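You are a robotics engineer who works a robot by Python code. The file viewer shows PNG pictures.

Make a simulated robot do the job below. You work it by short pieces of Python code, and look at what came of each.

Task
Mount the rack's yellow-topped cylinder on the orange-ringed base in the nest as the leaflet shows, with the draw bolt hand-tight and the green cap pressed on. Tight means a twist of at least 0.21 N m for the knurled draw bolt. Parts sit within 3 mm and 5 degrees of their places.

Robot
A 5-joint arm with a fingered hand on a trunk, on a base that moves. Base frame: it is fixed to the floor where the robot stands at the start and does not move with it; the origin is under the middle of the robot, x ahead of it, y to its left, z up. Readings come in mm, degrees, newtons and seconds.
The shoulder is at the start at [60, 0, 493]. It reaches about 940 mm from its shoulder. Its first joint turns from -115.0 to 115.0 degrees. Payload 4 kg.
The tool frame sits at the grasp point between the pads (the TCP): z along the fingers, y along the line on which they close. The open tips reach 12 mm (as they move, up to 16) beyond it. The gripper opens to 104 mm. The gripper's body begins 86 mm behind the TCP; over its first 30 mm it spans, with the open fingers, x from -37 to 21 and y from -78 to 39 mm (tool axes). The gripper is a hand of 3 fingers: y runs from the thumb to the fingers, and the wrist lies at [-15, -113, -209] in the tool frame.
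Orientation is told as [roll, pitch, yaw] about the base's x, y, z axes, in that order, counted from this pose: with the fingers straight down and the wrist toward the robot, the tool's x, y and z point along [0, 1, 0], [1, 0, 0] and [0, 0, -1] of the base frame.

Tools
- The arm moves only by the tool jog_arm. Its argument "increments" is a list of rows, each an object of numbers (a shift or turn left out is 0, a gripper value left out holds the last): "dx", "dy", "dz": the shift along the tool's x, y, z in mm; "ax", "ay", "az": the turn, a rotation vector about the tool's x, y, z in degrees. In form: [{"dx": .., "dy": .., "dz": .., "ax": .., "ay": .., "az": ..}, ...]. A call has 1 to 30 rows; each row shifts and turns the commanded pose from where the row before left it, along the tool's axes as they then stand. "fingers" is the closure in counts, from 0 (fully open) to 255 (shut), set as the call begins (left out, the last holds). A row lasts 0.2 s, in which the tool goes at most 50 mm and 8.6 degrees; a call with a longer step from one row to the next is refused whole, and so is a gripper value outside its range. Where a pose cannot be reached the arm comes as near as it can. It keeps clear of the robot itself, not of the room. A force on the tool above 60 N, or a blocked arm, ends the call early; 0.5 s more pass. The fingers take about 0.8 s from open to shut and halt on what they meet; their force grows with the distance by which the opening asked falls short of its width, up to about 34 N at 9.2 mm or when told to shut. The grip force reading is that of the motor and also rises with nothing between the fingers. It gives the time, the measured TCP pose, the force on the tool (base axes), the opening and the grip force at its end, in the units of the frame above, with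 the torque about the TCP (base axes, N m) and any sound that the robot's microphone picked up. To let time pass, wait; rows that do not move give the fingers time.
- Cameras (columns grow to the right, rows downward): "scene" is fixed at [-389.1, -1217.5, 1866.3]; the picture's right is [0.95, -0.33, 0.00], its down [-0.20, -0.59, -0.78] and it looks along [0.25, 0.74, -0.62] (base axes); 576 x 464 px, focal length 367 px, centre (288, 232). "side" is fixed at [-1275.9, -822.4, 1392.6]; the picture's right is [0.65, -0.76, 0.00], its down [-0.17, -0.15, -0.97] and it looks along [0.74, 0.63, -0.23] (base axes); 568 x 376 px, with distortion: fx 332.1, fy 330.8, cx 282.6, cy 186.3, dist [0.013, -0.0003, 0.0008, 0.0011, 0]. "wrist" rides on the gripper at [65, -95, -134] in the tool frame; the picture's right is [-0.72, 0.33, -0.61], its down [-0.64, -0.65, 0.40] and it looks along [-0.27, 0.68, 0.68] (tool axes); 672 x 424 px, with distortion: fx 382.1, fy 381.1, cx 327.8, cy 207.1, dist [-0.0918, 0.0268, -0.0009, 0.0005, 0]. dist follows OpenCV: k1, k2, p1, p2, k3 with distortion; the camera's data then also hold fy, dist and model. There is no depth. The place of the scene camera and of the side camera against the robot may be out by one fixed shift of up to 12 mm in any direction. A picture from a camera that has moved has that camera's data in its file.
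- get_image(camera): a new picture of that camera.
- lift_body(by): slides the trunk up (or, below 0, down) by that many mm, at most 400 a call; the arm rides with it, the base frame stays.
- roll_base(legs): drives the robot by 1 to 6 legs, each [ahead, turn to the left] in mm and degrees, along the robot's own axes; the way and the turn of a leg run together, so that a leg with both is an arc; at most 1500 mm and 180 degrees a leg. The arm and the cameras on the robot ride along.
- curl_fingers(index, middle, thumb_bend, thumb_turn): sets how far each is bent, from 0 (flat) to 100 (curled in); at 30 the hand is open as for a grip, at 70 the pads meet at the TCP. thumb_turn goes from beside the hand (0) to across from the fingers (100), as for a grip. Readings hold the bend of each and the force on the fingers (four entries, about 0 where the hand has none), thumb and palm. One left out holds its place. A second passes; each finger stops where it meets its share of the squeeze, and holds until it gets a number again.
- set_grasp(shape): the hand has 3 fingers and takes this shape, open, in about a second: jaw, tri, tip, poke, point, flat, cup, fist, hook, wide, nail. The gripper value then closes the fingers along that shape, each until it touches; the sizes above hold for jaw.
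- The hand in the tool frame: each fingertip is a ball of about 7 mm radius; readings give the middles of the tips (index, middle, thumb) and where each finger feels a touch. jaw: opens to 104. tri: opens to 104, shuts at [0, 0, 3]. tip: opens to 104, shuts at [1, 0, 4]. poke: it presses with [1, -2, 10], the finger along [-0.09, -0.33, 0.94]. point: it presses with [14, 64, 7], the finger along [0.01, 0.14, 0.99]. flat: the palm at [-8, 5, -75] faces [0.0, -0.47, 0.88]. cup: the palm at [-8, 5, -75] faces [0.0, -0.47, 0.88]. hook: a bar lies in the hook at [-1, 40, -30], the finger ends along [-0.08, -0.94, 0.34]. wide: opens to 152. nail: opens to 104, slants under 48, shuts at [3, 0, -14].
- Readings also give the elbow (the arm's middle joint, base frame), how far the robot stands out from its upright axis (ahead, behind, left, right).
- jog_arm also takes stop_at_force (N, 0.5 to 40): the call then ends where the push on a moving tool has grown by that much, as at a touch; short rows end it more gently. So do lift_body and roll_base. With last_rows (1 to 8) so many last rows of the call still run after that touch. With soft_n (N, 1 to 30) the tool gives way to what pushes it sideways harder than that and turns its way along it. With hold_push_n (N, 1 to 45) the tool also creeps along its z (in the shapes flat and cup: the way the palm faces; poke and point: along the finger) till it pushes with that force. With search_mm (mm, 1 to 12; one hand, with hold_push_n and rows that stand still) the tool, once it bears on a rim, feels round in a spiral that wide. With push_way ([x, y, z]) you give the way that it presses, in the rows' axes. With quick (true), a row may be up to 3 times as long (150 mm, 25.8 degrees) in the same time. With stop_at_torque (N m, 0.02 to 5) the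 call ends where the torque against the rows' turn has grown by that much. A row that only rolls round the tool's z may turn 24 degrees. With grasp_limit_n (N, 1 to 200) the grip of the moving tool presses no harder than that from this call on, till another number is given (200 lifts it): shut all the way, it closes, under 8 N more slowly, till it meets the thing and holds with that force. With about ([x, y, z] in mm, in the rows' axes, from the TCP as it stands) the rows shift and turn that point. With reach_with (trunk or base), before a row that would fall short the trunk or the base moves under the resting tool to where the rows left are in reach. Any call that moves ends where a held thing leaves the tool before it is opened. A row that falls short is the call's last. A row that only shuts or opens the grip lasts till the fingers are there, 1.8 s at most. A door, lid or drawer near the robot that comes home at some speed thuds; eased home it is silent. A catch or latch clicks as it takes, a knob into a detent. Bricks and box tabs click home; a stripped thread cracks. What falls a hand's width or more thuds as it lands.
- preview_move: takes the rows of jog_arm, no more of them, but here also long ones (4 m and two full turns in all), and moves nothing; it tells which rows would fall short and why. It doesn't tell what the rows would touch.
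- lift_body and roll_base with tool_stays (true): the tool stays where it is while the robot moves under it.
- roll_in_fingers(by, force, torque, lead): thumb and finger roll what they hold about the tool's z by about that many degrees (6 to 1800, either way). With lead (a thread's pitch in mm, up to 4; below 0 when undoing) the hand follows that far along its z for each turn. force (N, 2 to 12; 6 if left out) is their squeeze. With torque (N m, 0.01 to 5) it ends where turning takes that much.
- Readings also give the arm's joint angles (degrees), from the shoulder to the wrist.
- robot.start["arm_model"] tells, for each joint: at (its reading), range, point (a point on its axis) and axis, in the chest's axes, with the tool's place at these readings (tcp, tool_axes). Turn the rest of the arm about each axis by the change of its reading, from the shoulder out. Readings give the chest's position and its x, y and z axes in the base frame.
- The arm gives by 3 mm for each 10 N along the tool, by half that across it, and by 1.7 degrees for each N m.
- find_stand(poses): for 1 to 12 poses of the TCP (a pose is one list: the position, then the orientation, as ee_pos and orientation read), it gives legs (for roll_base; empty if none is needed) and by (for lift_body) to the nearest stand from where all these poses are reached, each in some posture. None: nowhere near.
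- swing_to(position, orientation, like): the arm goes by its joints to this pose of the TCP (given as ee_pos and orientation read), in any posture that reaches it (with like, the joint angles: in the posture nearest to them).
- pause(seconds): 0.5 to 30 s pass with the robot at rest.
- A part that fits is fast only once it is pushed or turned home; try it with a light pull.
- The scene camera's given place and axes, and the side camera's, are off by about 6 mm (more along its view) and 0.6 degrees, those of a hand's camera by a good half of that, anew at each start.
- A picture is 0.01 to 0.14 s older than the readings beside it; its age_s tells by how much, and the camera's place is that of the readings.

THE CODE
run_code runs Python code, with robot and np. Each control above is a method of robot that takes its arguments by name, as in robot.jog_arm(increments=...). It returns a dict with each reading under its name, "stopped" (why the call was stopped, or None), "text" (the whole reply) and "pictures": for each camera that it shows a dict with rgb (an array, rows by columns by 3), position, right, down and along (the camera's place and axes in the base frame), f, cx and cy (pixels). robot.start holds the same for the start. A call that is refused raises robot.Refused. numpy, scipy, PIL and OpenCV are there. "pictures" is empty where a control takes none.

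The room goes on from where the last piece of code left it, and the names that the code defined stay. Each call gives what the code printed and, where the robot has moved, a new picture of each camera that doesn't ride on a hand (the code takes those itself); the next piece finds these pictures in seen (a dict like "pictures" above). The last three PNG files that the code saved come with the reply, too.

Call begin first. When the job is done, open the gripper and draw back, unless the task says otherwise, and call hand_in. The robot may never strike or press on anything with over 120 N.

Request:
begin()

```text
The code runs in /workdir/runs/start0.
time_s: 0.0
ee_pos: [186.9, -253.6, 1021.7]
orientation: [3.0, -28.5, -69.4]
contact_force: [0.3, 0.3, 0.7]
moment: [-0.03, -0.01, -0.02]
finger_gap: 103.4
grasp_force: 0.0
shape: jaw
bend: [30.0, 30.0, 30.0, 97.0]
finger forces: [0.0, 0.0, 0.0, 0.1, 0.0, 0.0]
fingertips: [[5.2, 58.6, 3.2], [-10.3, 58.7, 3.1], [0.6, -58.9, 1.8]]
joint angles: [66.7, -17.8, 0.0, 48.9, 0.0, 83.3, 3.0]
elbow: [34.0, 62.7, 829.9]
trunk travel left (down, up): [-6.0, 984.0]
robot x, y, heading: [-1.1, -0.4, 0.0]
stands out: [286.0, 286.0, 326.0, 326.0]
chest position: [-0.9, 0.3, 492.7]
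chest axes: [[1.0, 0.0, 0.0], [0.0, 1.0, -0.0001], [0.0, 0.0001, 1.0]]
at 0 s; pictures: scene, side
```

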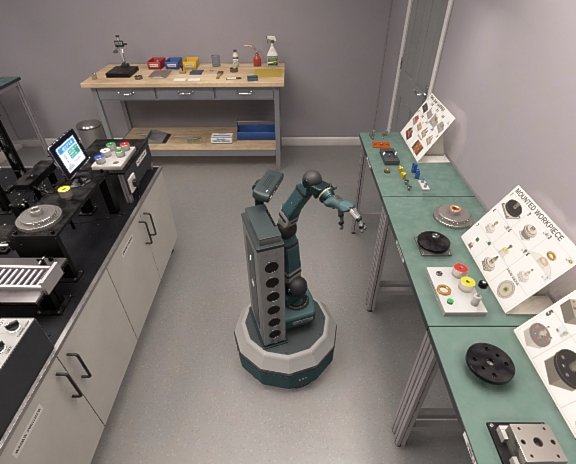

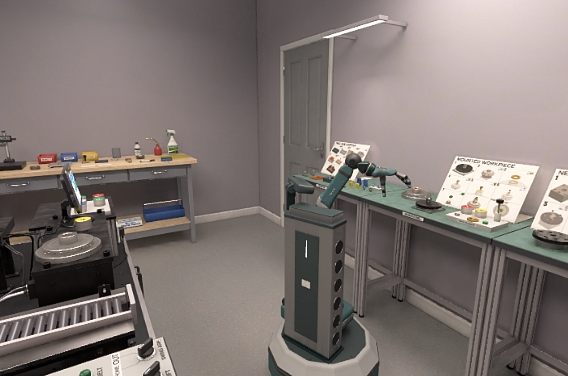

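```python
from PIL import Image
import cv2, json
print(robot.start.keys())
print(robot.start['arm_model'])
for k,v in robot.start['pictures'].items():
    print(k,{a:b for a,b in v.items() if a!='rgb'})
def save(img,name,box=None,s=1):
    im=Image.fromarray(img)
    if box: im=im.crop(box)
    if s!=1: im=im.resize((int(im.width*s),int(im.height*s)),Image.LANCZOS)
    im.save(name)
save(robot.start['pictures']['scene']['rgb'],'a.png',(400,170,576,340),6)
save(robot.start['pictures']['side']['rgb'],'b.png',(380,140,568,260),6)
r=robot.get_image(camera='wrist')
print(r['text'])
print({a:b for a,b in r['pictures']['wrist'].items() if a!='rgb'})
save(r['pictures']['wrist']['rgb'],'c.png',s=1.5)
```

```text
dict_keys(['stopped', 'text', 'time_s', 'ee_pos', 'orientation', 'contact_force', 'moment', 'finger_gap', 'grasp_force', 'shape', 'bend', 'finger forces', 'fingertips', 'joint angles', 'elbow', 'trunk travel left (down, up)', 'robot x, y, heading', 'stands out', 'chest position', 'chest axes', 'pictures', 'arm_model'])
{'at': [66.72, -17.76, 0.0, 48.93, 0.0, 83.27, 2.99], 'range': [[-112.0, 112.0], [-18.0, 155.0], [0.0, 0.0], [2.0, 147.0], [0.0, 0.0], [-115.0, 115.0], [-172.0, 172.0]], 'point': [[60.0, 0.0, -99.9], [60.0, 0.0, 0.1], [47.7, 28.5, 97.0], [33.2, 62.3, 334.7], [43.7, 37.8, 451.1], [93.1, -76.9, 657.4], [118.2, -135.4, 628.5]], 'axis': [[0.0, 0.0001, -1.0], [0.9186, 0.3952, 0.0], [0.0, 0.0, 0.0], [0.9186, 0.3952, 0.0], [0.0, 0.0, 0.0], [0.9186, 0.3952, 0.0], [0.3597, -0.8363, -0.4138]], 'slides': [False, False, False, False, False, False, False], 'tcp': [187.7, -254.0, 528.7], 'tool_axes': [[0.9259, 0.3748, 0.0475], [0.3086, -0.8229, 0.4771], [0.2179, -0.427, -0.8776]]}
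scene {'position': array([ -389.1, -1217.5,  1866.3]), 'right': array([ 0.9454, -0.326 ,  0.    ]), 'down': array([-0.2036, -0.5905, -0.7809]), 'along': array([ 0.2546,  0.7382, -0.6247]), 'f': 367.2, 'cx': 288.0, 'cy': 232.0, 'age_s': 0.082}
wrist {'position': array([ 189.9,  -93.2, 1098.3]), 'right': array([-0.6995, -0.2747,  0.6597]), 'down': array([-0.7063,  0.1253, -0.6967]), 'along': array([ 0.1088, -0.9533, -0.2817]), 'f': 382.1, 'cx': 327.8, 'cy': 207.1, 'fy': 381.1, 'dist': array([-0.0918,  0.0268, -0.0009,  0.0005,  0.    ]), 'model': 'radial', 'age_s': 0.029}
side {'position': array([-1275.9,  -822.4,  1392.6]), 'right': array([ 0.6488, -0.761 ,  0.    ]), 'down': array([-0.1723, -0.1469, -0.974 ]), 'along': array([ 0.7412,  0.6319, -0.2265]), 'f': 332.1, 'cx': 282.6, 'cy': 186.3, 'fy': 330.8, 'dist': array([ 0.013 , -0.0003,  0.0008,  0.0011,  0.    ]), 'model': 'radial', 'age_s': 0.084}
taken
{'position': array([ 189.9,  -93.2, 1098.3]), 'right': array([-0.6995, -0.2747,  0.6597]), 'down': array([-0.7063,  0.1253, -0.6967]), 'along': array([ 0.1088, -0.9533, -0.2817]), 'f': 382.1, 'cx': 327.8, 'cy': 207.1, 'fy': 381.1, 'dist': array([-0.0918,  0.0268, -0.0009,  0.0005,  0.    ]), 'model': 'radial', 'age_s': 0.029}
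at 0 s; pictures: a.png, b.png, c.png
```

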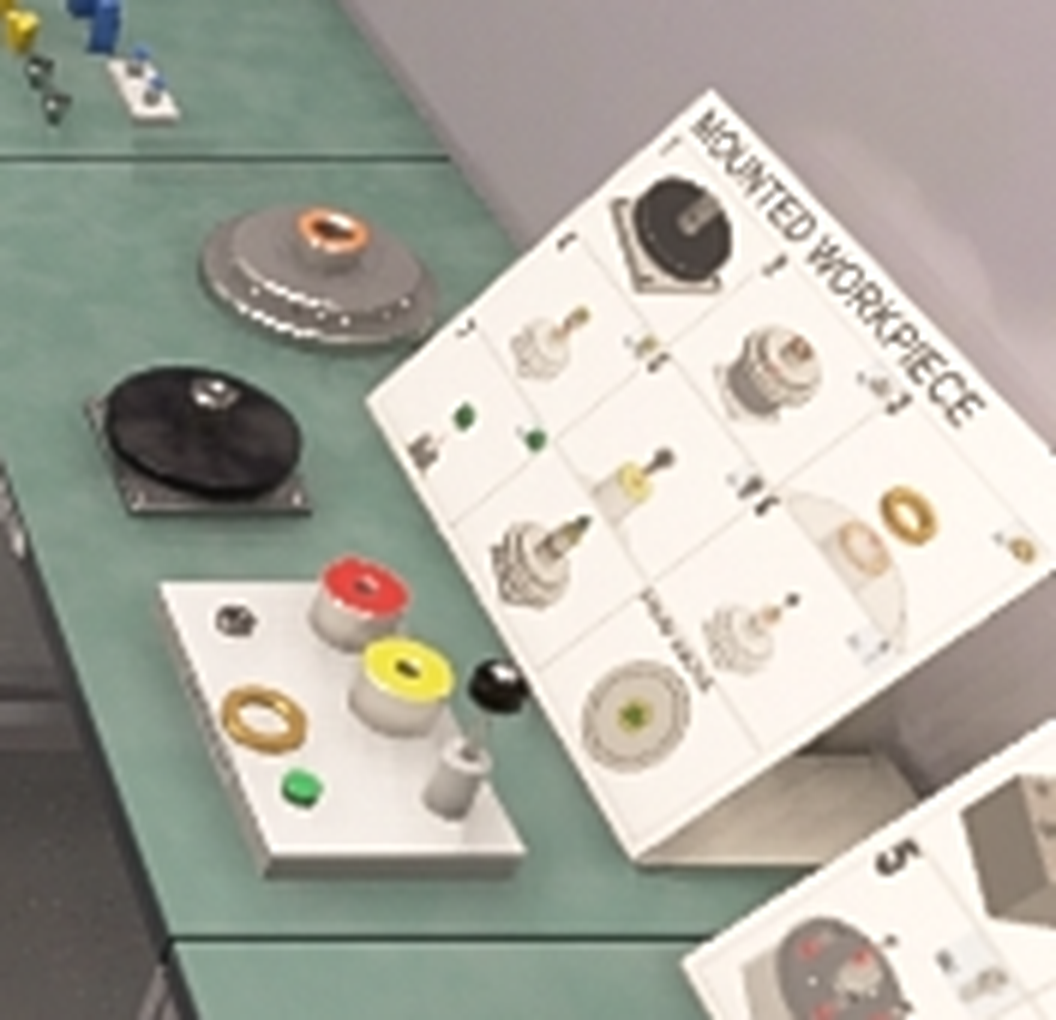

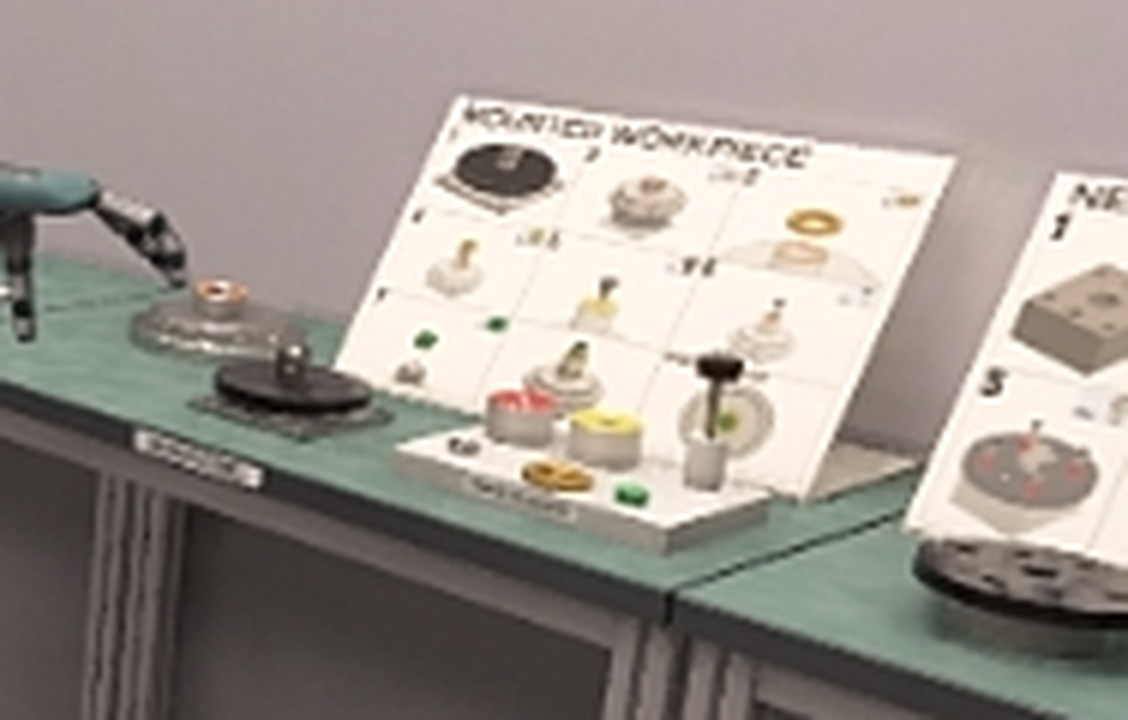

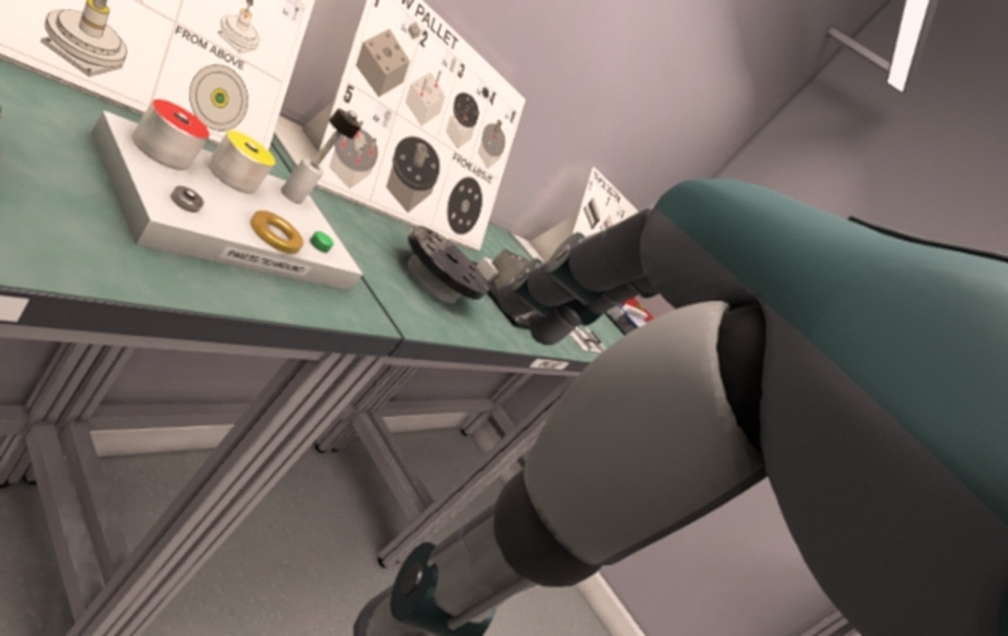

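```python
from scipy.spatial.transform import Rotation as Rot
np.set_printoptions(precision=3,suppress=True,linewidth=150)
R0=np.array([[0,1,0],[1,0,0],[0,0,-1.]]).T
def o2R(o): return Rot.from_euler('xyz',o,degrees=True).as_matrix()@R0
def R2o(R): return Rot.from_matrix(R@R0.T).as_euler('xyz',degrees=True)
print(o2R(robot.start['orientation']).T)
def Kd(c):
    K=np.array([[c['f'],0,c['cx']],[0,c.get('fy',c['f']),c['cy']],[0,0,1.]])
    return K,np.array(c.get('dist',np.zeros(5)),float)
def camR(c): return np.array([c['right'],c['down'],c['along']],float)
def ray(c,u,v):
    K,d=Kd(c)
    p=cv2.undistortPointsIter(np.array([[[u,v]]],float),K,d,None,None,(3,50,1e-9))[0,0]
    w=camR(c).T@np.array([p[0],p[1],1.]); return np.array(c['position'],float),w/np.linalg.norm(w)
def proj(c,P):
    K,d=Kd(c); P=np.atleast_2d(np.array(P,float))
    q=(P-c['position'])@camR(c).T
    return cv2.projectPoints(q,np.zeros(3),np.zeros(3),K,d)[0][:,0]
def tri(obs):
    A=np.zeros((3,3));b=np.zeros(3);rs=[]
    for c,u,v in obs:
        o,w=ray(c,u,v);M=np.eye(3)-np.outer(w,w);A+=M;b+=M@o;rs.append((o,M))
    P=np.linalg.solve(A,b)
    return P,[round(float(np.linalg.norm(M@(P-o))),1) for o,M in rs]
def onz(c,u,v,z):
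    o,w=ray(c,u,v);return o+w*(z-o[2])/w[2]
sc=robot.start['pictures']['scene'];sd=robot.start['pictures']['side'];w0=r['pictures']['wrist']
def A(x,y):return (sc,400+(x+.5)/6-.5,170+(y+.5)/6-.5)
def B(x,y):return (sd,380+(x+.5)/6-.5,140+(y+.5)/6-.5)
def C(x,y):return (w0,x/1.5,y/1.5)
for n,ob in dict(base=[A(333,230),B(222,291)],nestpin=[A(213,392),B(291,348)],red=[A(365,586),B(521,400),C(181,117)],yel=[A(408,668),B(606,419),C(251,148)],
  ring=[A(264,718),B(558,472),C(277,230)],cap=[A(301,785),B(631,490),C(322,238)],nut=[A(236,618),B(464,445),C(187,196)],bolt=[A(498,680),B(720,362),C(346,120)],
  lfTL=[A(711,90),B(458,96)],lfBL=[A(366,400),B(330,375)],lfBR=[A(636,862),B(806,498)],benchedge=[A(172,938),B(670,592),C(403,338)]).items():
    print(n,*tri(ob))
```

```text
[[ 0.926  0.375  0.046]
 [ 0.309 -0.823  0.477]
 [ 0.217 -0.428 -0.878]]
base [ 777.986 -160.844  912.362] [7.5, 7.5]
nestpin [ 568.143 -295.997  916.349] [9.9, 9.9]
red [ 541.263 -486.803  910.465] [7.1, 8.7, 3.1]
yel [ 516.684 -553.286  911.431] [7.5, 10.2, 5.0]
ring [ 435.729 -537.866  882.102] [8.2, 11.2, 5.9]
cap [ 420.515 -590.305  884.516] [8.1, 10.3, 4.7]
nut [ 474.155 -461.592  880.784] [7.1, 9.3, 4.3]
bolt [ 494.88  -624.272  977.886] [6.0, 8.5, 4.0]
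lfTL [ 860.588 -338.714 1121.438] [7.3, 7.3]
lfBL [ 724.902 -287.07   857.488] [7.5, 7.5]
lfBR [ 587.494 -685.197  859.453] [8.2, 8.2]
benchedge [ 304.233 -638.718  851.273] [8.5, 9.6, 5.9]
at 0 s; pictures: none, as the robot has not moved
```

```python
from scipy.optimize import least_squares
am=robot.start['arm_model']; J=[0,1,3,5,6]
def fk_chest(q):
    R=np.array(am['tool_axes']).T.copy(); p=np.array(am['tcp'],float)
    for j,qq in reversed(list(zip(J,q))):
        ax=np.array(am['axis'][j]);ax=ax/np.linalg.norm(ax);pt=np.array(am['point'][j])
        Q=Rot.from_rotvec(ax*np.radians(qq-am['at'][j])).as_matrix()
        R=Q@R;p=pt+Q@(p-pt)
    return p,R
S=dict(robot.start)
def upd(r):
    for k,v in r.items():
        if k!='pictures': S[k]=v
    return r
def fk(q,st=None):
    st=st or S
    p,R=fk_chest(q);C=np.array(st['chest axes']).T
    return np.array(st['chest position'])+C@p,C@R
def curq(): return np.array(S['joint angles'])[J]
def cur(): return np.array(S['ee_pos'],float),o2R(S['orientation'])
lo=np.array([am['range'][j][0] for j in J]);hi=np.array([am['range'][j][1] for j in J])
def show(r=None):
    r=r or S
    print({k:r.get(k) for k in ['stopped','time_s','ee_pos','orientation','contact_force','moment','finger_gap','grasp_force','joint angles','robot x, y, heading','chest position']})
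print(fk(curq()),cur())
nn=np.array([0.9454,-0.326,0]);tt=np.array([0.326,0.9454,0])
r=upd(robot.lift_body(by=400));print(r['text'])
```

```text
(array([ 186.682, -253.107, 1021.705]), array([[ 0.926,  0.309,  0.218],
       [ 0.375, -0.822, -0.428],
       [ 0.048,  0.478, -0.877]])) (array([ 186.9, -253.6, 1021.7]), array([[ 0.926,  0.309,  0.217],
       [ 0.375, -0.823, -0.428],
       [ 0.046,  0.477, -0.878]]))
time_s: 5.3
ee_pos: [188.0, -254.0, 1420.7]
orientation: [3.0, -28.5, -69.4]
contact_force: [-0.2, -0.6, 0.5]
moment: [0.01, 0.03, 0.01]
finger_gap: 103.4
grasp_force: 0.1
shape: jaw
bend: [30.0, 30.0, 30.0, 97.0]
finger forces: [0.0, 0.1, 0.0, 0.0, 0.1, 0.1]
fingertips: [[5.2, 58.6, 3.2], [-10.3, 58.7, 3.1], [0.6, -58.9, 1.8]]
joint angles: [66.7, -17.5, 0.0, 48.3, 0.0, 83.6, 3.0]
elbow: [34.0, 61.5, 1228.1]
trunk travel left (down, up): [-406.0, 584.0]
robot x, y, heading: [-1.1, -0.4, 0.0]
stands out: [286.0, 286.0, 326.0, 326.0]
chest position: [-0.7, -0.7, 891.3]
chest axes: [[1.0, 0.0, 0.0], [0.0, 1.0, 0.0], [0.0, 0.0, 1.0]]
at 5 s; pictures: scene, side
```

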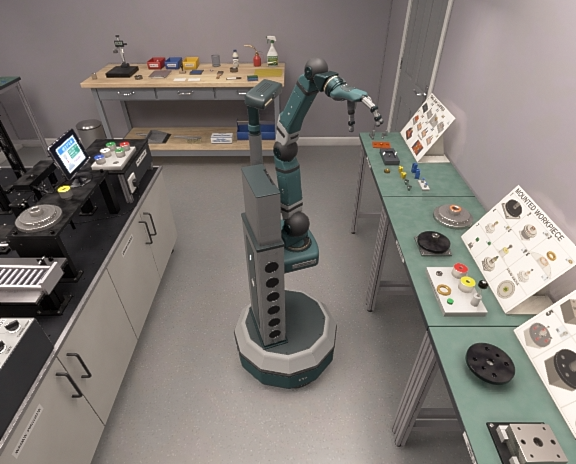

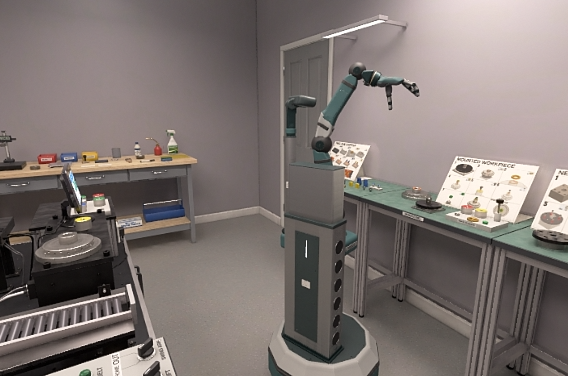

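```python
CP=np.array([65,-95,-134.])
p,R=cur(); w=robot.get_image(camera='wrist')['pictures']['wrist']
CP=R.T@(w['position']-p); CR=camR(w)@R   # rows right,down,along in tool axes
print(CP,CR)
def camat(p,R):
    c=dict(w0); c['position']=p+R@CP; M=CR@R.T; c['right'],c['down'],c['along']=M; return c
def look_ik(target,campos,px=(300,170),q0=None,wroll=0.3,roll=0):
    def f(q):
        p,R=fk(q);c=camat(p,R);o,wv=ray(c,*px)
        d=np.array(target)-o;d/=np.linalg.norm(d)
        return np.r_[(d-wv)*1000,(o-campos)*0.5,(q[4]-roll)*wroll]
    s=least_squares(f,np.clip(q0 if q0 is not None else curq(),lo+1,hi-1),bounds=(lo+.5,hi-.5))
    return s.x
def q7(q): return [float(x) for x in (q[0],q[1],0,q[2],0,q[3],q[4])]
def swing(q):
    p,R=fk(q)
    r=upd(robot.swing_to(position=[float(x) for x in p],orientation=[float(x) for x in R2o(R)],like=q7(q)));show(r);return r
pics={}
def shot(name,s=1.5):
    r=robot.get_image(camera='wrist');c=r['pictures']['wrist'];pics[name]=c
    c['p'],c['R']=cur()
    save(c['rgb'],name+'.png',s=s);return c
q=look_ik([724,-512,990],np.array([440,-400,1230]),px=(280,170),wroll=.05)
p,R=fk(q);print(q,p,R2o(R),camat(p,R)['position'],camat(p,R)['down'])
print(proj(camat(p,R),[[860,-339,1121],[725,-287,857],[587,-685,859],[722,-737,1123]]))
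```

```text
[  66.002  -95.975 -135.435] [[-0.721  0.326 -0.612]
 [-0.639 -0.654  0.404]
 [-0.268  0.682  0.68 ]]
[  36.62    23.244   54.764   49.967 -137.995] [ 602.542 -447.993 1166.453] [-75.238  56.942  41.829] [ 446.671 -389.178 1230.898] [ 0.425 -0.362  0.829]
[[509.983 271.691]
 [448.07   -4.636]
 [ 59.758  72.754]
 [103.07  359.814]]
at 5 s; pictures: none, as the robot has not moved
```

```python
for roll in (-60,-30,0,30,60):
    q=look_ik([724,-512,990],np.array([440,-400,1230]),px=(280,170),wroll=3,roll=roll)
    p,R=fk(q);print(q,p,R2o(R),camat(p,R)['position'],camat(p,R)['down'])
    print(proj(camat(p,R),[[860,-339,1121],[725,-287,857],[587,-685,859],[722,-737,1123]]).round().tolist())
```

```text
[ 40.038  44.945  12.322  78.685 -62.406] [ 569.293 -460.967 1138.399] [-38.742  10.1     5.924] [ 472.474 -334.048 1218.559] [-0.548 -0.812  0.198]
[[458.0, -60.0], [113.0, -75.0], [157.0, 332.0], [408.0, 352.0]]
[ 40.608  45.606  12.317  80.396 -33.238] [ 569.327 -446.827 1121.059] [-21.373   0.303 -14.652] [ 505.031 -315.474 1223.628] [-0.821 -0.553 -0.14 ]
[[328.0, -156.0], [-1.0, 33.0], [254.0, 353.0], [479.0, 265.0]]
[40.5   30.345 43.672 63.57  -2.971] [ 574.725 -423.523 1100.822] [ -2.01   -5.37  -38.122] [ 533.414 -301.222 1224.288] [-0.887 -0.134 -0.441]
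[[144.0, -176.0], [-38.0, 194.0], [342.0, 330.0], [501.0, 152.0]]
[39.567 19.456 67.064 46.411 29.279] [ 584.699 -395.428 1080.321] [ 21.096  -5.747 -62.686] [ 545.387 -291.34  1220.065] [-0.671  0.317 -0.67 ]
[[-33.0, -69.0], [32.0, 356.0], [411.0, 272.0], [459.0, 36.0]]
[37.981 12.705 83.007 31.304 62.08 ] [ 598.101 -372.967 1071.918] [ 44.991   3.654 -82.989] [ 538.816 -292.907 1220.187] [-0.251  0.674 -0.695]
[[-93.0, 137.0], [177.0, 442.0], [448.0, 188.0], [362.0, -47.0]]
at 5 s; pictures: none, as the robot has not moved
```

```python
q=look_ik([724,-512,1000],np.array([430,-380,1240]),px=(300,170),wroll=3,roll=-45,q0=[40,20,50,70,-45])
p,R=fk(q);print(q,p,R2o(R),camat(p,R)['position'])
print(proj(camat(p,R),[[860,-339,1121],[725,-287,857],[587,-685,859],[722,-737,1123]]).round().tolist())
swing(q);c=shot('l1',2)
```

```text
[ 40.39   43.777  12.32   83.092 -48.183] [ 553.569 -442.535 1138.378] [-29.331   6.171  -3.619] [ 475.362 -313.459 1233.936]
[[407.0, -97.0], [80.0, -15.0], [220.0, 340.0], [454.0, 309.0]]
{'stopped': None, 'time_s': 7.9, 'ee_pos': [553.5, -443.0, 1138.7], 'orientation': [-29.3, 6.1, -3.7], 'contact_force': [0.1, 0.4, -0.1], 'moment': [0.04, -0.01, 0.0], 'finger_gap': 103.4, 'grasp_force': 0.1, 'joint angles': [40.5, 40.0, 0.0, 20.0, 0.0, 79.1, -48.1], 'robot x, y, heading': [-1.1, -0.4, 0.0], 'chest position': [0.2, -1.8, 893.0]}
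at 8 s; pictures: scene, side, l1.png
```

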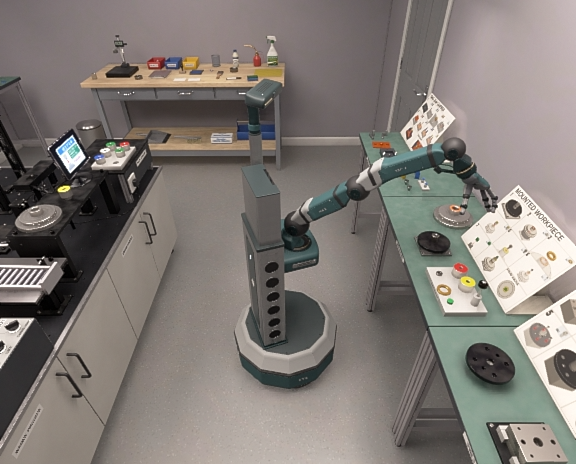

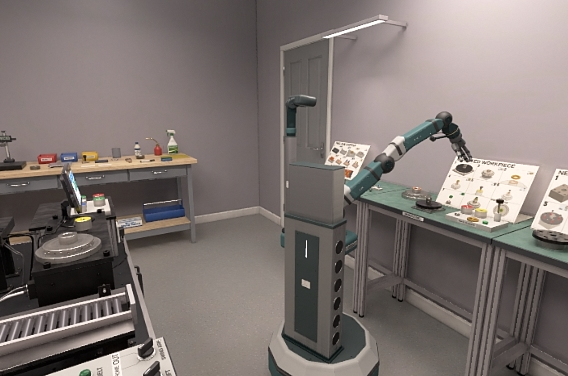

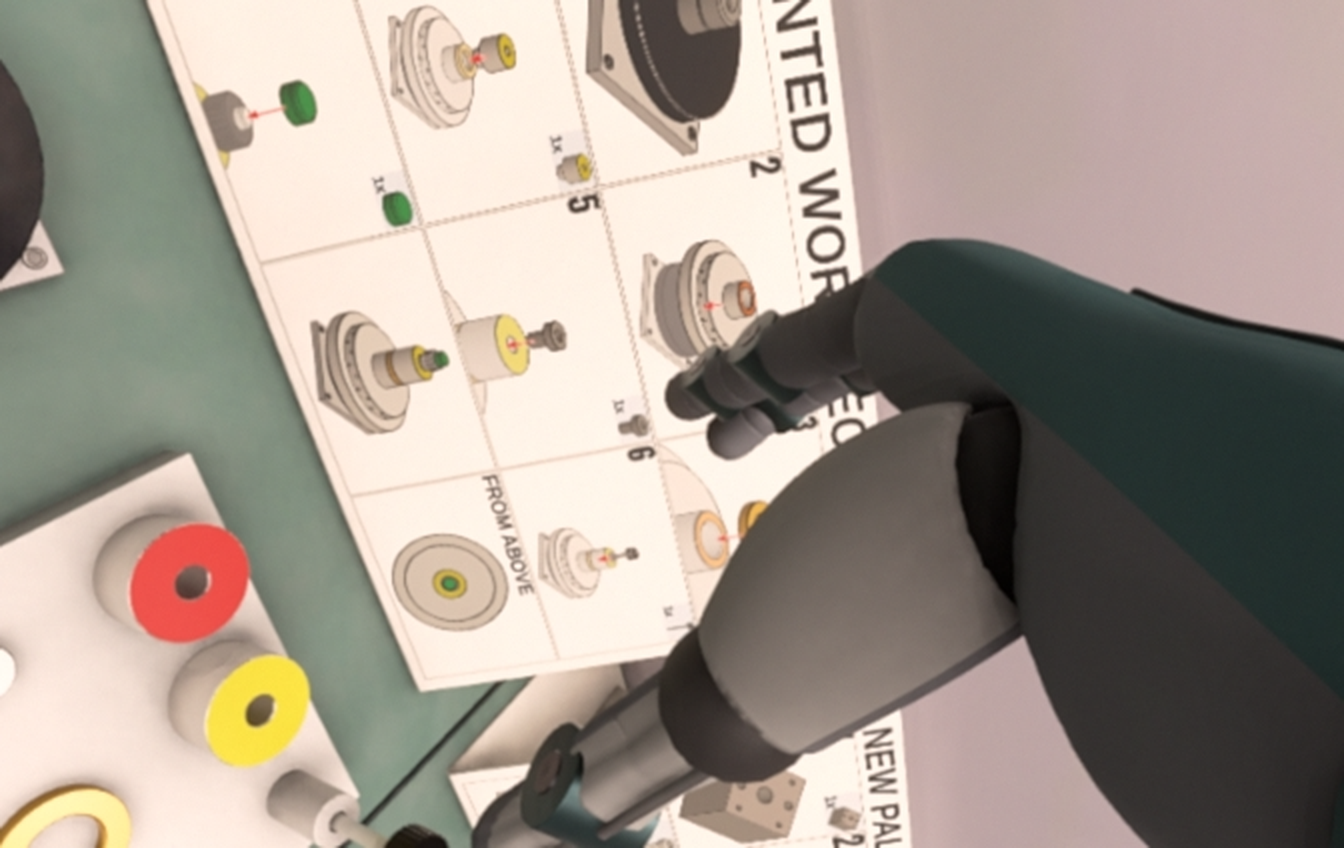

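```python
LBL=np.array([725,-287,857.]);LBR=np.array([587.5,-685,857.]);LTL=np.array([860,-339,1121.])
lu=(LBR-LBL);LW=np.linalg.norm(lu);lu/=LW;lv=LTL-LBL;lv-=lu*(lv@lu);LH=np.linalg.norm(lv);lv/=LH;ln=np.cross(lu,lv)
print(LW,LH,ln)
def rect(c,o,u,v,W,H,s,name=None):
    xs=(np.arange(int(W*s))+.5)/s;ys=H-(np.arange(int(H*s))+.5)/s
    X,Y=np.meshgrid(xs,ys);P=o+X[...,None]*u+Y[...,None]*v
    q=(P.reshape(-1,3)-c['position'])@camR(c).T
    K,d=Kd(c);x=q[:,0]/q[:,2];y=q[:,1]/q[:,2];r2=x*x+y*y
    k=1+d[0]*r2+d[1]*r2*r2
    uu=K[0,0]*(x*k+2*d[2]*x*y+d[3]*(r2+2*x*x))+K[0,2];vv=K[1,1]*(y*k+d[2]*(r2+2*y*y)+2*d[3]*x*y)+K[1,2]
    bad=(q[:,2]<1)|(r2>2.5);uu[bad]=-10;vv[bad]=-10
    im=cv2.remap(c['rgb'],uu.reshape(X.shape).astype('f4'),vv.reshape(X.shape).astype('f4'),cv2.INTER_CUBIC)
    if name: Image.fromarray(im).save(name)
    return im
def leaf(c,name,s=3): return rect(c,LBL-15*lu-15*lv,lu,lv,LW+30,LH+30,s,name)
for nm,(a,b) in dict(l2=(0.8,0.62),l3=(0.3,0.62)).items():
    T=LBL+lu*LW*a+lv*LH*b
    q=look_ik(T,T+ln*240+np.array([0,0,40]),px=(210,190),wroll=1,roll=0,q0=[40,20,50,70,0])
    p,R=fk(q);print(q,p,R2o(R),camat(p,R)['position'],(p-LBL)@ln,(p+R@[0,60,10]-LBL)@ln,np.linalg.norm(camat(p,R)['position']-T))
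```

```text
421.082236623679 300.99722338881764 [-0.829  0.286  0.48 ]
[50.094 57.648 12.317 50.151 11.825] [ 599.813 -612.815 1054.362] [ 11.031 -21.972 -60.268] [ 562.416 -468.962 1153.436] 105.26624080790079 71.43606171968094 252.8588212413709
[36.851 42.004 33.989 50.411 -0.907] [ 675.668 -444.979 1074.062] [ -0.75  -16.593 -36.103] [ 610.242 -313.388 1175.606] 99.91355215323186 52.9633062439431 252.96869143508144
at 8 s; pictures: none, as the robot has not moved
```

```python
r=upd(robot.lift_body(by=170));show(r)
for nm,(a,b) in dict(l3=(0.3,0.62),l2=(0.8,0.62)).items():
    T=LBL+lu*LW*a+lv*LH*b
    q=look_ik(T,T+ln*240+np.array([0,0,60]),px=(210,190),wroll=1,roll=0,q0=[40,20,50,70,0])
    p,R=fk(q);print(q,p,R2o(R),camat(p,R)['position'],(p-LBL)@ln,(p+R@[0,60,10]-LBL)@ln,np.linalg.norm(camat(p,R)['position']-T))
    assert (p+R@[0,60,10]-LBL)@ln>45 and p[2]>1060
    swing(q);c=shot(nm);leaf(c,nm+'r.png')
```

```text
{'stopped': None, 'time_s': 10.4, 'ee_pos': [554.4, -442.2, 1307.3], 'orientation': [-29.3, 6.2, -3.6], 'contact_force': [1.0, 0.1, 0.6], 'moment': [0.0, 0.0, 0.02], 'finger_gap': 103.4, 'grasp_force': 0.0, 'joint angles': [40.5, 40.2, 0.0, 19.6, 0.0, 79.4, -48.1], 'robot x, y, heading': [-1.1, -0.4, 0.0], 'chest position': [-0.2, 0.1, 1062.6]}
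[36.938 38.6   63.885 27.324 -0.832] [ 670.706 -440.99  1086.332] [ -0.652 -13.179 -36.261] [ 610.548 -313.103 1195.574] 111.06344646840337 62.13157367066364 265.61650260678374
{'stopped': None, 'time_s': 12.2, 'ee_pos': [670.5, -440.7, 1086.0], 'orientation': [-0.6, -13.3, -36.2], 'contact_force': [-0.4, -0.2, 0.7], 'moment': [0.0, 0.03, 0.01], 'finger_gap': 103.9, 'grasp_force': 0.1, 'joint angles': [36.9, 38.5, 0.0, 64.2, 0.0, 26.9, -0.8], 'robot x, y, heading': [-1.1, -0.4, 0.0], 'chest position': [-0.3, 0.2, 1062.6]}
[49.887 67.63  12.316 50.273  2.724] [ 606.063 -622.346 1077.57 ] [  2.134 -12.739 -52.122] [ 578.012 -487.076 1190.809] 108.50326502652791 65.36238376973473 256.0130314449383
{'stopped': None, 'time_s': 14.0, 'ee_pos': [606.7, -621.7, 1076.9], 'orientation': [2.1, -12.7, -52.1], 'contact_force': [-0.3, 0.9, 0.6], 'moment': [0.0, 0.02, 0.01], 'finger_gap': 103.9, 'grasp_force': 0.0, 'joint angles': [49.9, 64.7, 0.0, 18.1, 0.0, 47.5, 2.7], 'robot x, y, heading': [-1.1, -0.4, 0.0], 'chest position': [-0.3, 0.2, 1062.6]}
at 14 s; pictures: scene, side, l3r.png, l2.png, l2r.png
```

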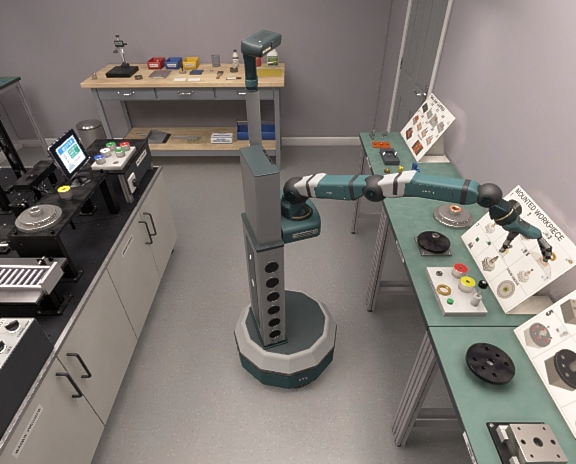

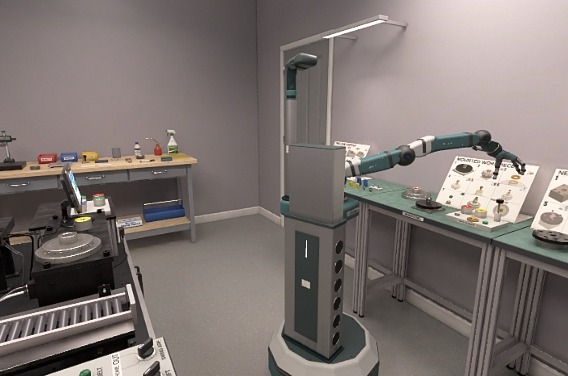

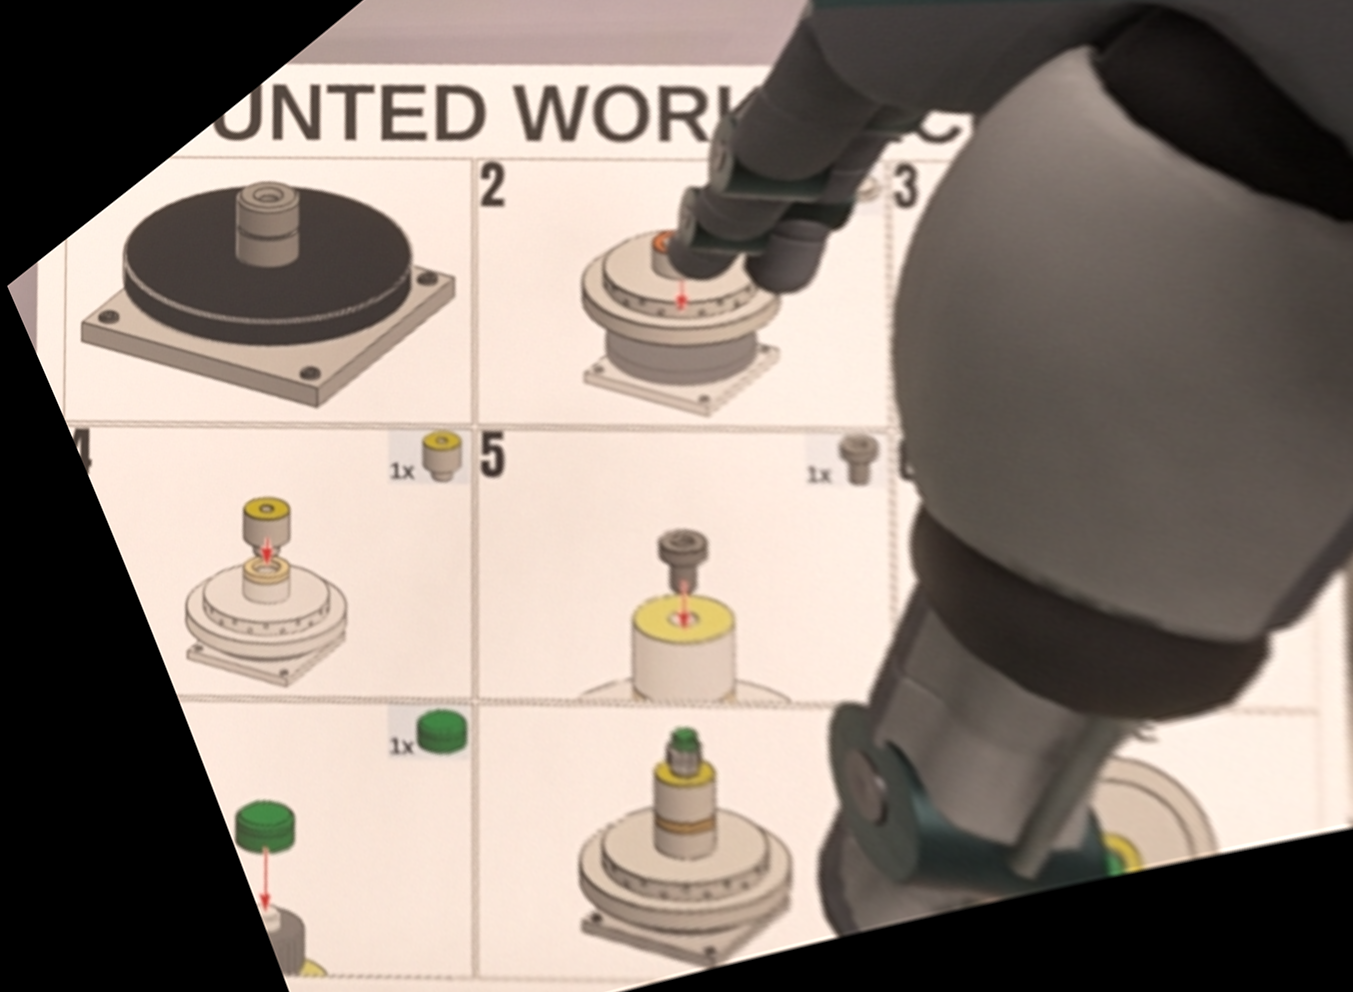

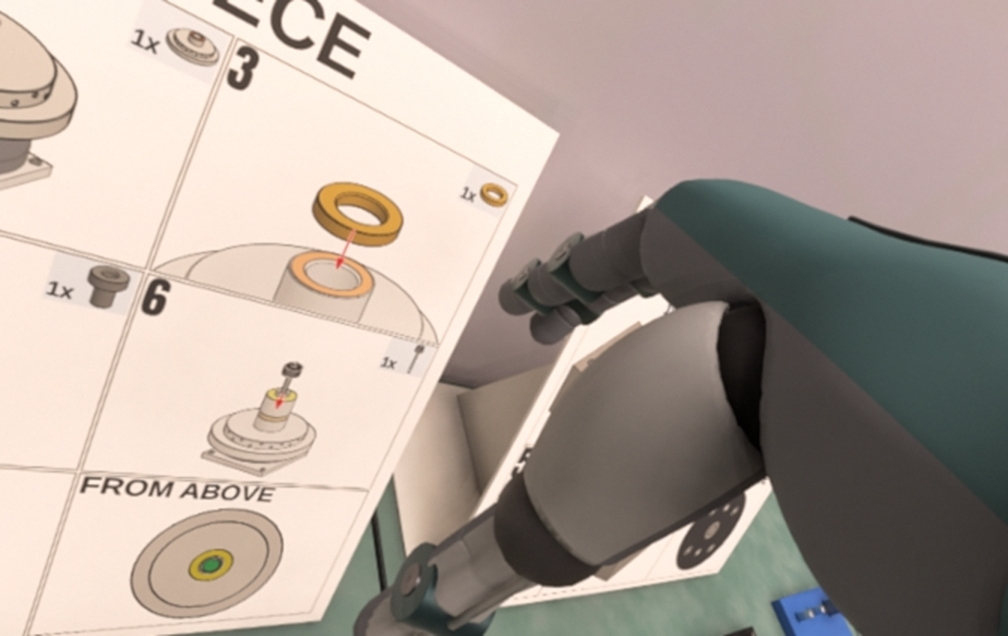

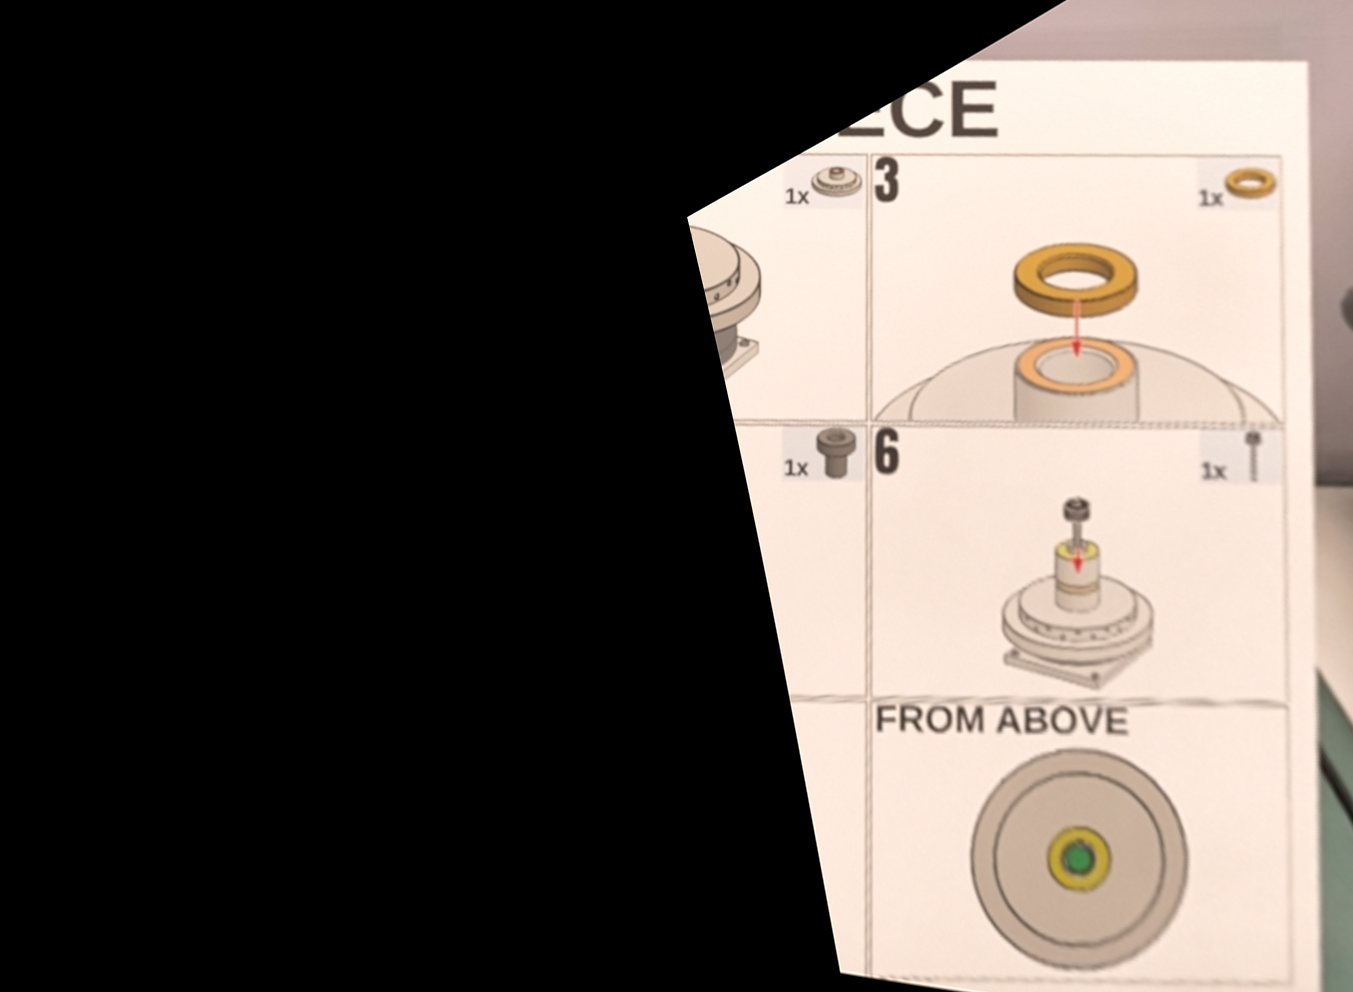

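```python
def ik_down(P,q0=None,zdir=np.array([0,0,-1.])):
    def f(q):
        p,R=fk(q);return np.r_[p-P,(R[:,2]-zdir)*1000]
    s=least_squares(f,np.clip(q0 if q0 is not None else [curq()[0],30,80,30,0],lo+1,hi-1),bounds=(lo,hi))
    assert s.cost<.05,('unreachable',s.cost,s.x)
    return s.x
q=ik_down(np.array([450,-300,1150.]));print(q,R2o(fk(q)[1]))
swing(q)
r=upd(robot.roll_base(legs=[[0,-35],[90,0]]));print(r['text'])
print(fk(curq()),cur())
```

```text
[ 39.321  -2.127 105.236  39.889  -0.006] [ -0.001  -0.002 -39.321]
{'stopped': None, 'time_s': 16.8, 'ee_pos': [450.3, -299.7, 1149.2], 'orientation': [0.1, -0.2, -39.4], 'contact_force': [0.3, -0.1, 0.5], 'moment': [0.01, -0.02, 0.0], 'finger_gap': 103.9, 'grasp_force': 0.0, 'joint angles': [39.3, -2.3, 0.0, 105.5, 0.0, 39.6, 0.1], 'robot x, y, heading': [-1.1, -0.4, 0.0], 'chest position': [-0.3, 0.2, 1062.6]}
time_s: 20.0
ee_pos: [275.2, -552.0, 1150.9]
orientation: [0.0, 0.0, -73.8]
contact_force: [0.4, -1.8, 0.2]
moment: [-0.02, 0.01, 0.02]
finger_gap: 103.9
grasp_force: 0.0
shape: jaw
bend: [30.0, 30.0, 30.0, 97.0]
finger forces: [0.0, 0.0, 0.1, 0.0, 0.1, 0.0]
fingertips: [[5.2, 58.6, 3.2], [-10.3, 58.7, 3.1], [0.6, -58.9, 1.8]]
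joint angles: [39.3, -2.2, 0.0, 105.4, 0.0, 39.7, 0.0]
elbow: [132.5, -107.3, 1402.1]
trunk travel left (down, up): [-576.0, 414.0]
robot x, y, heading: [77.7, -51.8, -34.5]
stands out: [510.0, 286.0, 326.0, 364.0]
chest position: [73.0, -51.6, 1062.8]
chest axes: [[0.8253, -0.5648, 0.0003], [0.5648, 0.8253, -0.0001], [-0.0002, 0.0002, 1.0]]
(array([ 275.195, -553.469, 1150.025]), array([[ 0.96 ,  0.281,  0.001],
       [ 0.281, -0.96 , -0.002],
       [ 0.   ,  0.002, -1.   ]])) (array([ 275.2, -552. , 1150.9]), array([[ 0.96 ,  0.279,  0.   ],
       [ 0.279, -0.96 ,  0.   ],
       [ 0.   ,  0.   , -1.   ]]))
at 20 s; pictures: scene, side
```

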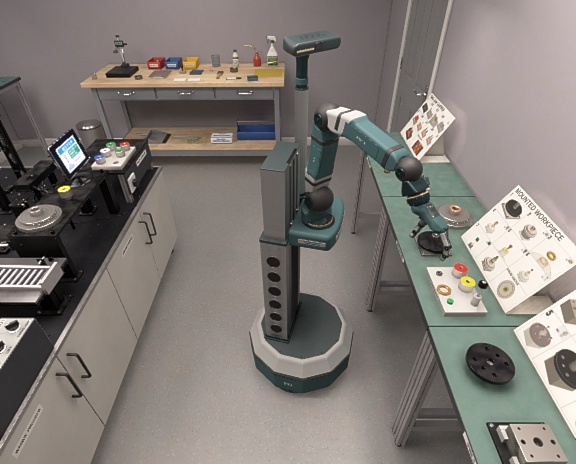

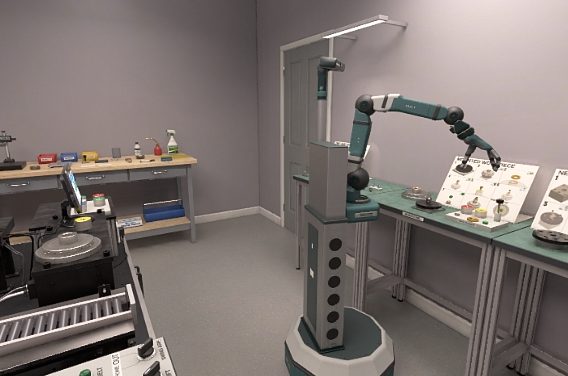

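```python
def hand_low(q):
    p,R=fk(q)
    pts=np.array([[x,y,z] for x in(-28,24) for y in(-68,74) for z in (-129,11)]+[[65+a,-95+b,-134+c] for a in(-30,30) for b in(-30,30) for c in(-30,30)])
    W=p+pts@R.T
    return W[:,2].min(),((W-LBL)@ln).min()
T=np.array([490,-520,890.])
plans=[]
for nm,cp,roll in [('r1',[380,-330,1170],0),('r2',[450,-440,1200],0),('r3',[400,-380,1170],-50),('r4',[420,-380,1190],45),('r5',[470,-480,1190],-80)]:
    q=look_ik(T,np.array(cp),px=(200,200),wroll=3,roll=roll,q0=[15,20,80,50,roll])
    p,R=fk(q);print(nm,q,p,R2o(R),camat(p,R)['position'],hand_low(q));plans.append((nm,q))
```

```text
r1 [ 23.137  -5.658 128.74   15.472  -0.002] [ 377.271 -457.622 1042.476] [  0.005  -4.463 -57.526] [ 375.912 -332.575 1170.028] (np.float64(1026.2120153689707), np.float64(261.6448564910242))
r2 [23.174 17.571 94.669 48.374 -0.028] [ 417.077 -520.821 1041.952] [ -0.005  17.597 -57.539] [ 445.651 -442.746 1200.052] (np.float64(1009.0976515343621), np.float64(202.11204562511884))
r3 [ 16.552  10.557 104.694  32.543 -49.991] [ 444.375 -509.574 1054.959] [-24.844  13.611 -11.937] [ 399.18  -380.64  1170.034] (np.float64(1018.0443878269305), np.float64(189.6265989321774))
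r4 [ 24.455  -1.594 126.423  24.816  44.75 ] [ 384.204 -449.639 1021.144] [ 21.473  13.441 -94.161] [ 400.257 -392.222 1189.528] (np.float64(984.0219494572283), np.float64(267.35002141254887))
r5 [ 11.953  39.522  61.429  71.052 -80.017] [ 521.763 -550.448 1034.371] [-9.673 35.215 27.963] [ 473.675 -476.548 1189.723] (np.float64(979.5464372232774), np.float64(102.3899685835886))
at 20 s; pictures: none, as the robot has not moved
```

```python
q=look_ik(T,np.array([460,-460,1240]),px=(200,200),wroll=3,roll=-80,q0=[15,20,80,50,-80]);print(hand_low(q))
plans[4]=('r5',q)
order=[3,0,1,2,4]
for i in order:
    nm,q=plans[i];swing(q);robot.pause(seconds=0.5);shot(nm,2)
for nm in ['r1','r2','r3']: save(pics[nm]['rgb'],nm+'.png',s=2)
```

```text
(np.float64(1033.0503887717032), np.float64(138.2405207806301))
{'stopped': None, 'time_s': 21.4, 'ee_pos': [383.1, -450.5, 1020.4], 'orientation': [21.4, 13.2, -94.1], 'contact_force': [-0.1, -0.3, 0.4], 'moment': [0.01, -0.03, 0.0], 'finger_gap': 103.9, 'grasp_force': 0.1, 'joint angles': [24.7, -1.5, 0.0, 126.4, 0.0, 24.6, 44.4], 'robot x, y, heading': [77.6, -51.8, -34.5], 'chest position': [73.1, -51.7, 1062.8]}
{'stopped': None, 'time_s': 23.4, 'ee_pos': [376.8, -457.8, 1041.6], 'orientation': [-0.1, -4.7, -57.5], 'contact_force': [-0.7, 1.1, 0.1], 'moment': [0.0, -0.01, 0.01], 'finger_gap': 103.9, 'grasp_force': 0.0, 'joint angles': [23.3, -5.7, 0.0, 128.8, 0.0, 15.3, -0.1], 'robot x, y, heading': [77.6, -51.8, -34.5], 'chest position': [73.2, -51.7, 1062.8]}
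{'stopped': None, 'time_s': 25.3, 'ee_pos': [418.0, -521.7, 1040.8], 'orientation': [-0.1, 17.6, -57.6], 'contact_force': [0.4, 0.7, 0.5], 'moment': [0.0, 0.01, -0.01], 'finger_gap': 103.9, 'grasp_force': 0.1, 'joint angles': [23.3, 17.7, 0.0, 94.4, 0.0, 48.4, -0.1], 'robot x, y, heading': [77.6, -51.8, -34.5], 'chest position': [73.1, -51.6, 1062.8]}
{'stopped': None, 'time_s': 27.2, 'ee_pos': [444.9, -510.1, 1054.3], 'orientation': [-24.9, 13.5, -12.2], 'contact_force': [0.3, 0.0, -0.5], 'moment': [0.0, -0.02, 0.0], 'finger_gap': 103.9, 'grasp_force': 0.2, 'joint angles': [16.7, 10.6, 0.0, 104.7, 0.0, 32.4, -50.1], 'robot x, y, heading': [77.6, -51.8, -34.5], 'chest position': [73.2, -51.7, 1062.8]}
{'stopped': None, 'time_s': 29.3, 'ee_pos': [514.7, -537.3, 1088.0], 'orientation': [-12.2, 34.6, 26.8], 'contact_force': [0.4, -0.5, 0.6], 'moment': [-0.03, 0.01, -0.01], 'finger_gap': 103.9, 'grasp_force': 0.1, 'joint angles': [11.7, 33.6, 0.0, 62.7, 0.0, 73.5, -80.1], 'robot x, y, heading': [77.6, -51.8, -34.5], 'chest position': [73.1, -51.7, 1062.8]}
at 30 s; pictures: scene, side, r1.png, r2.png, r3.png
```

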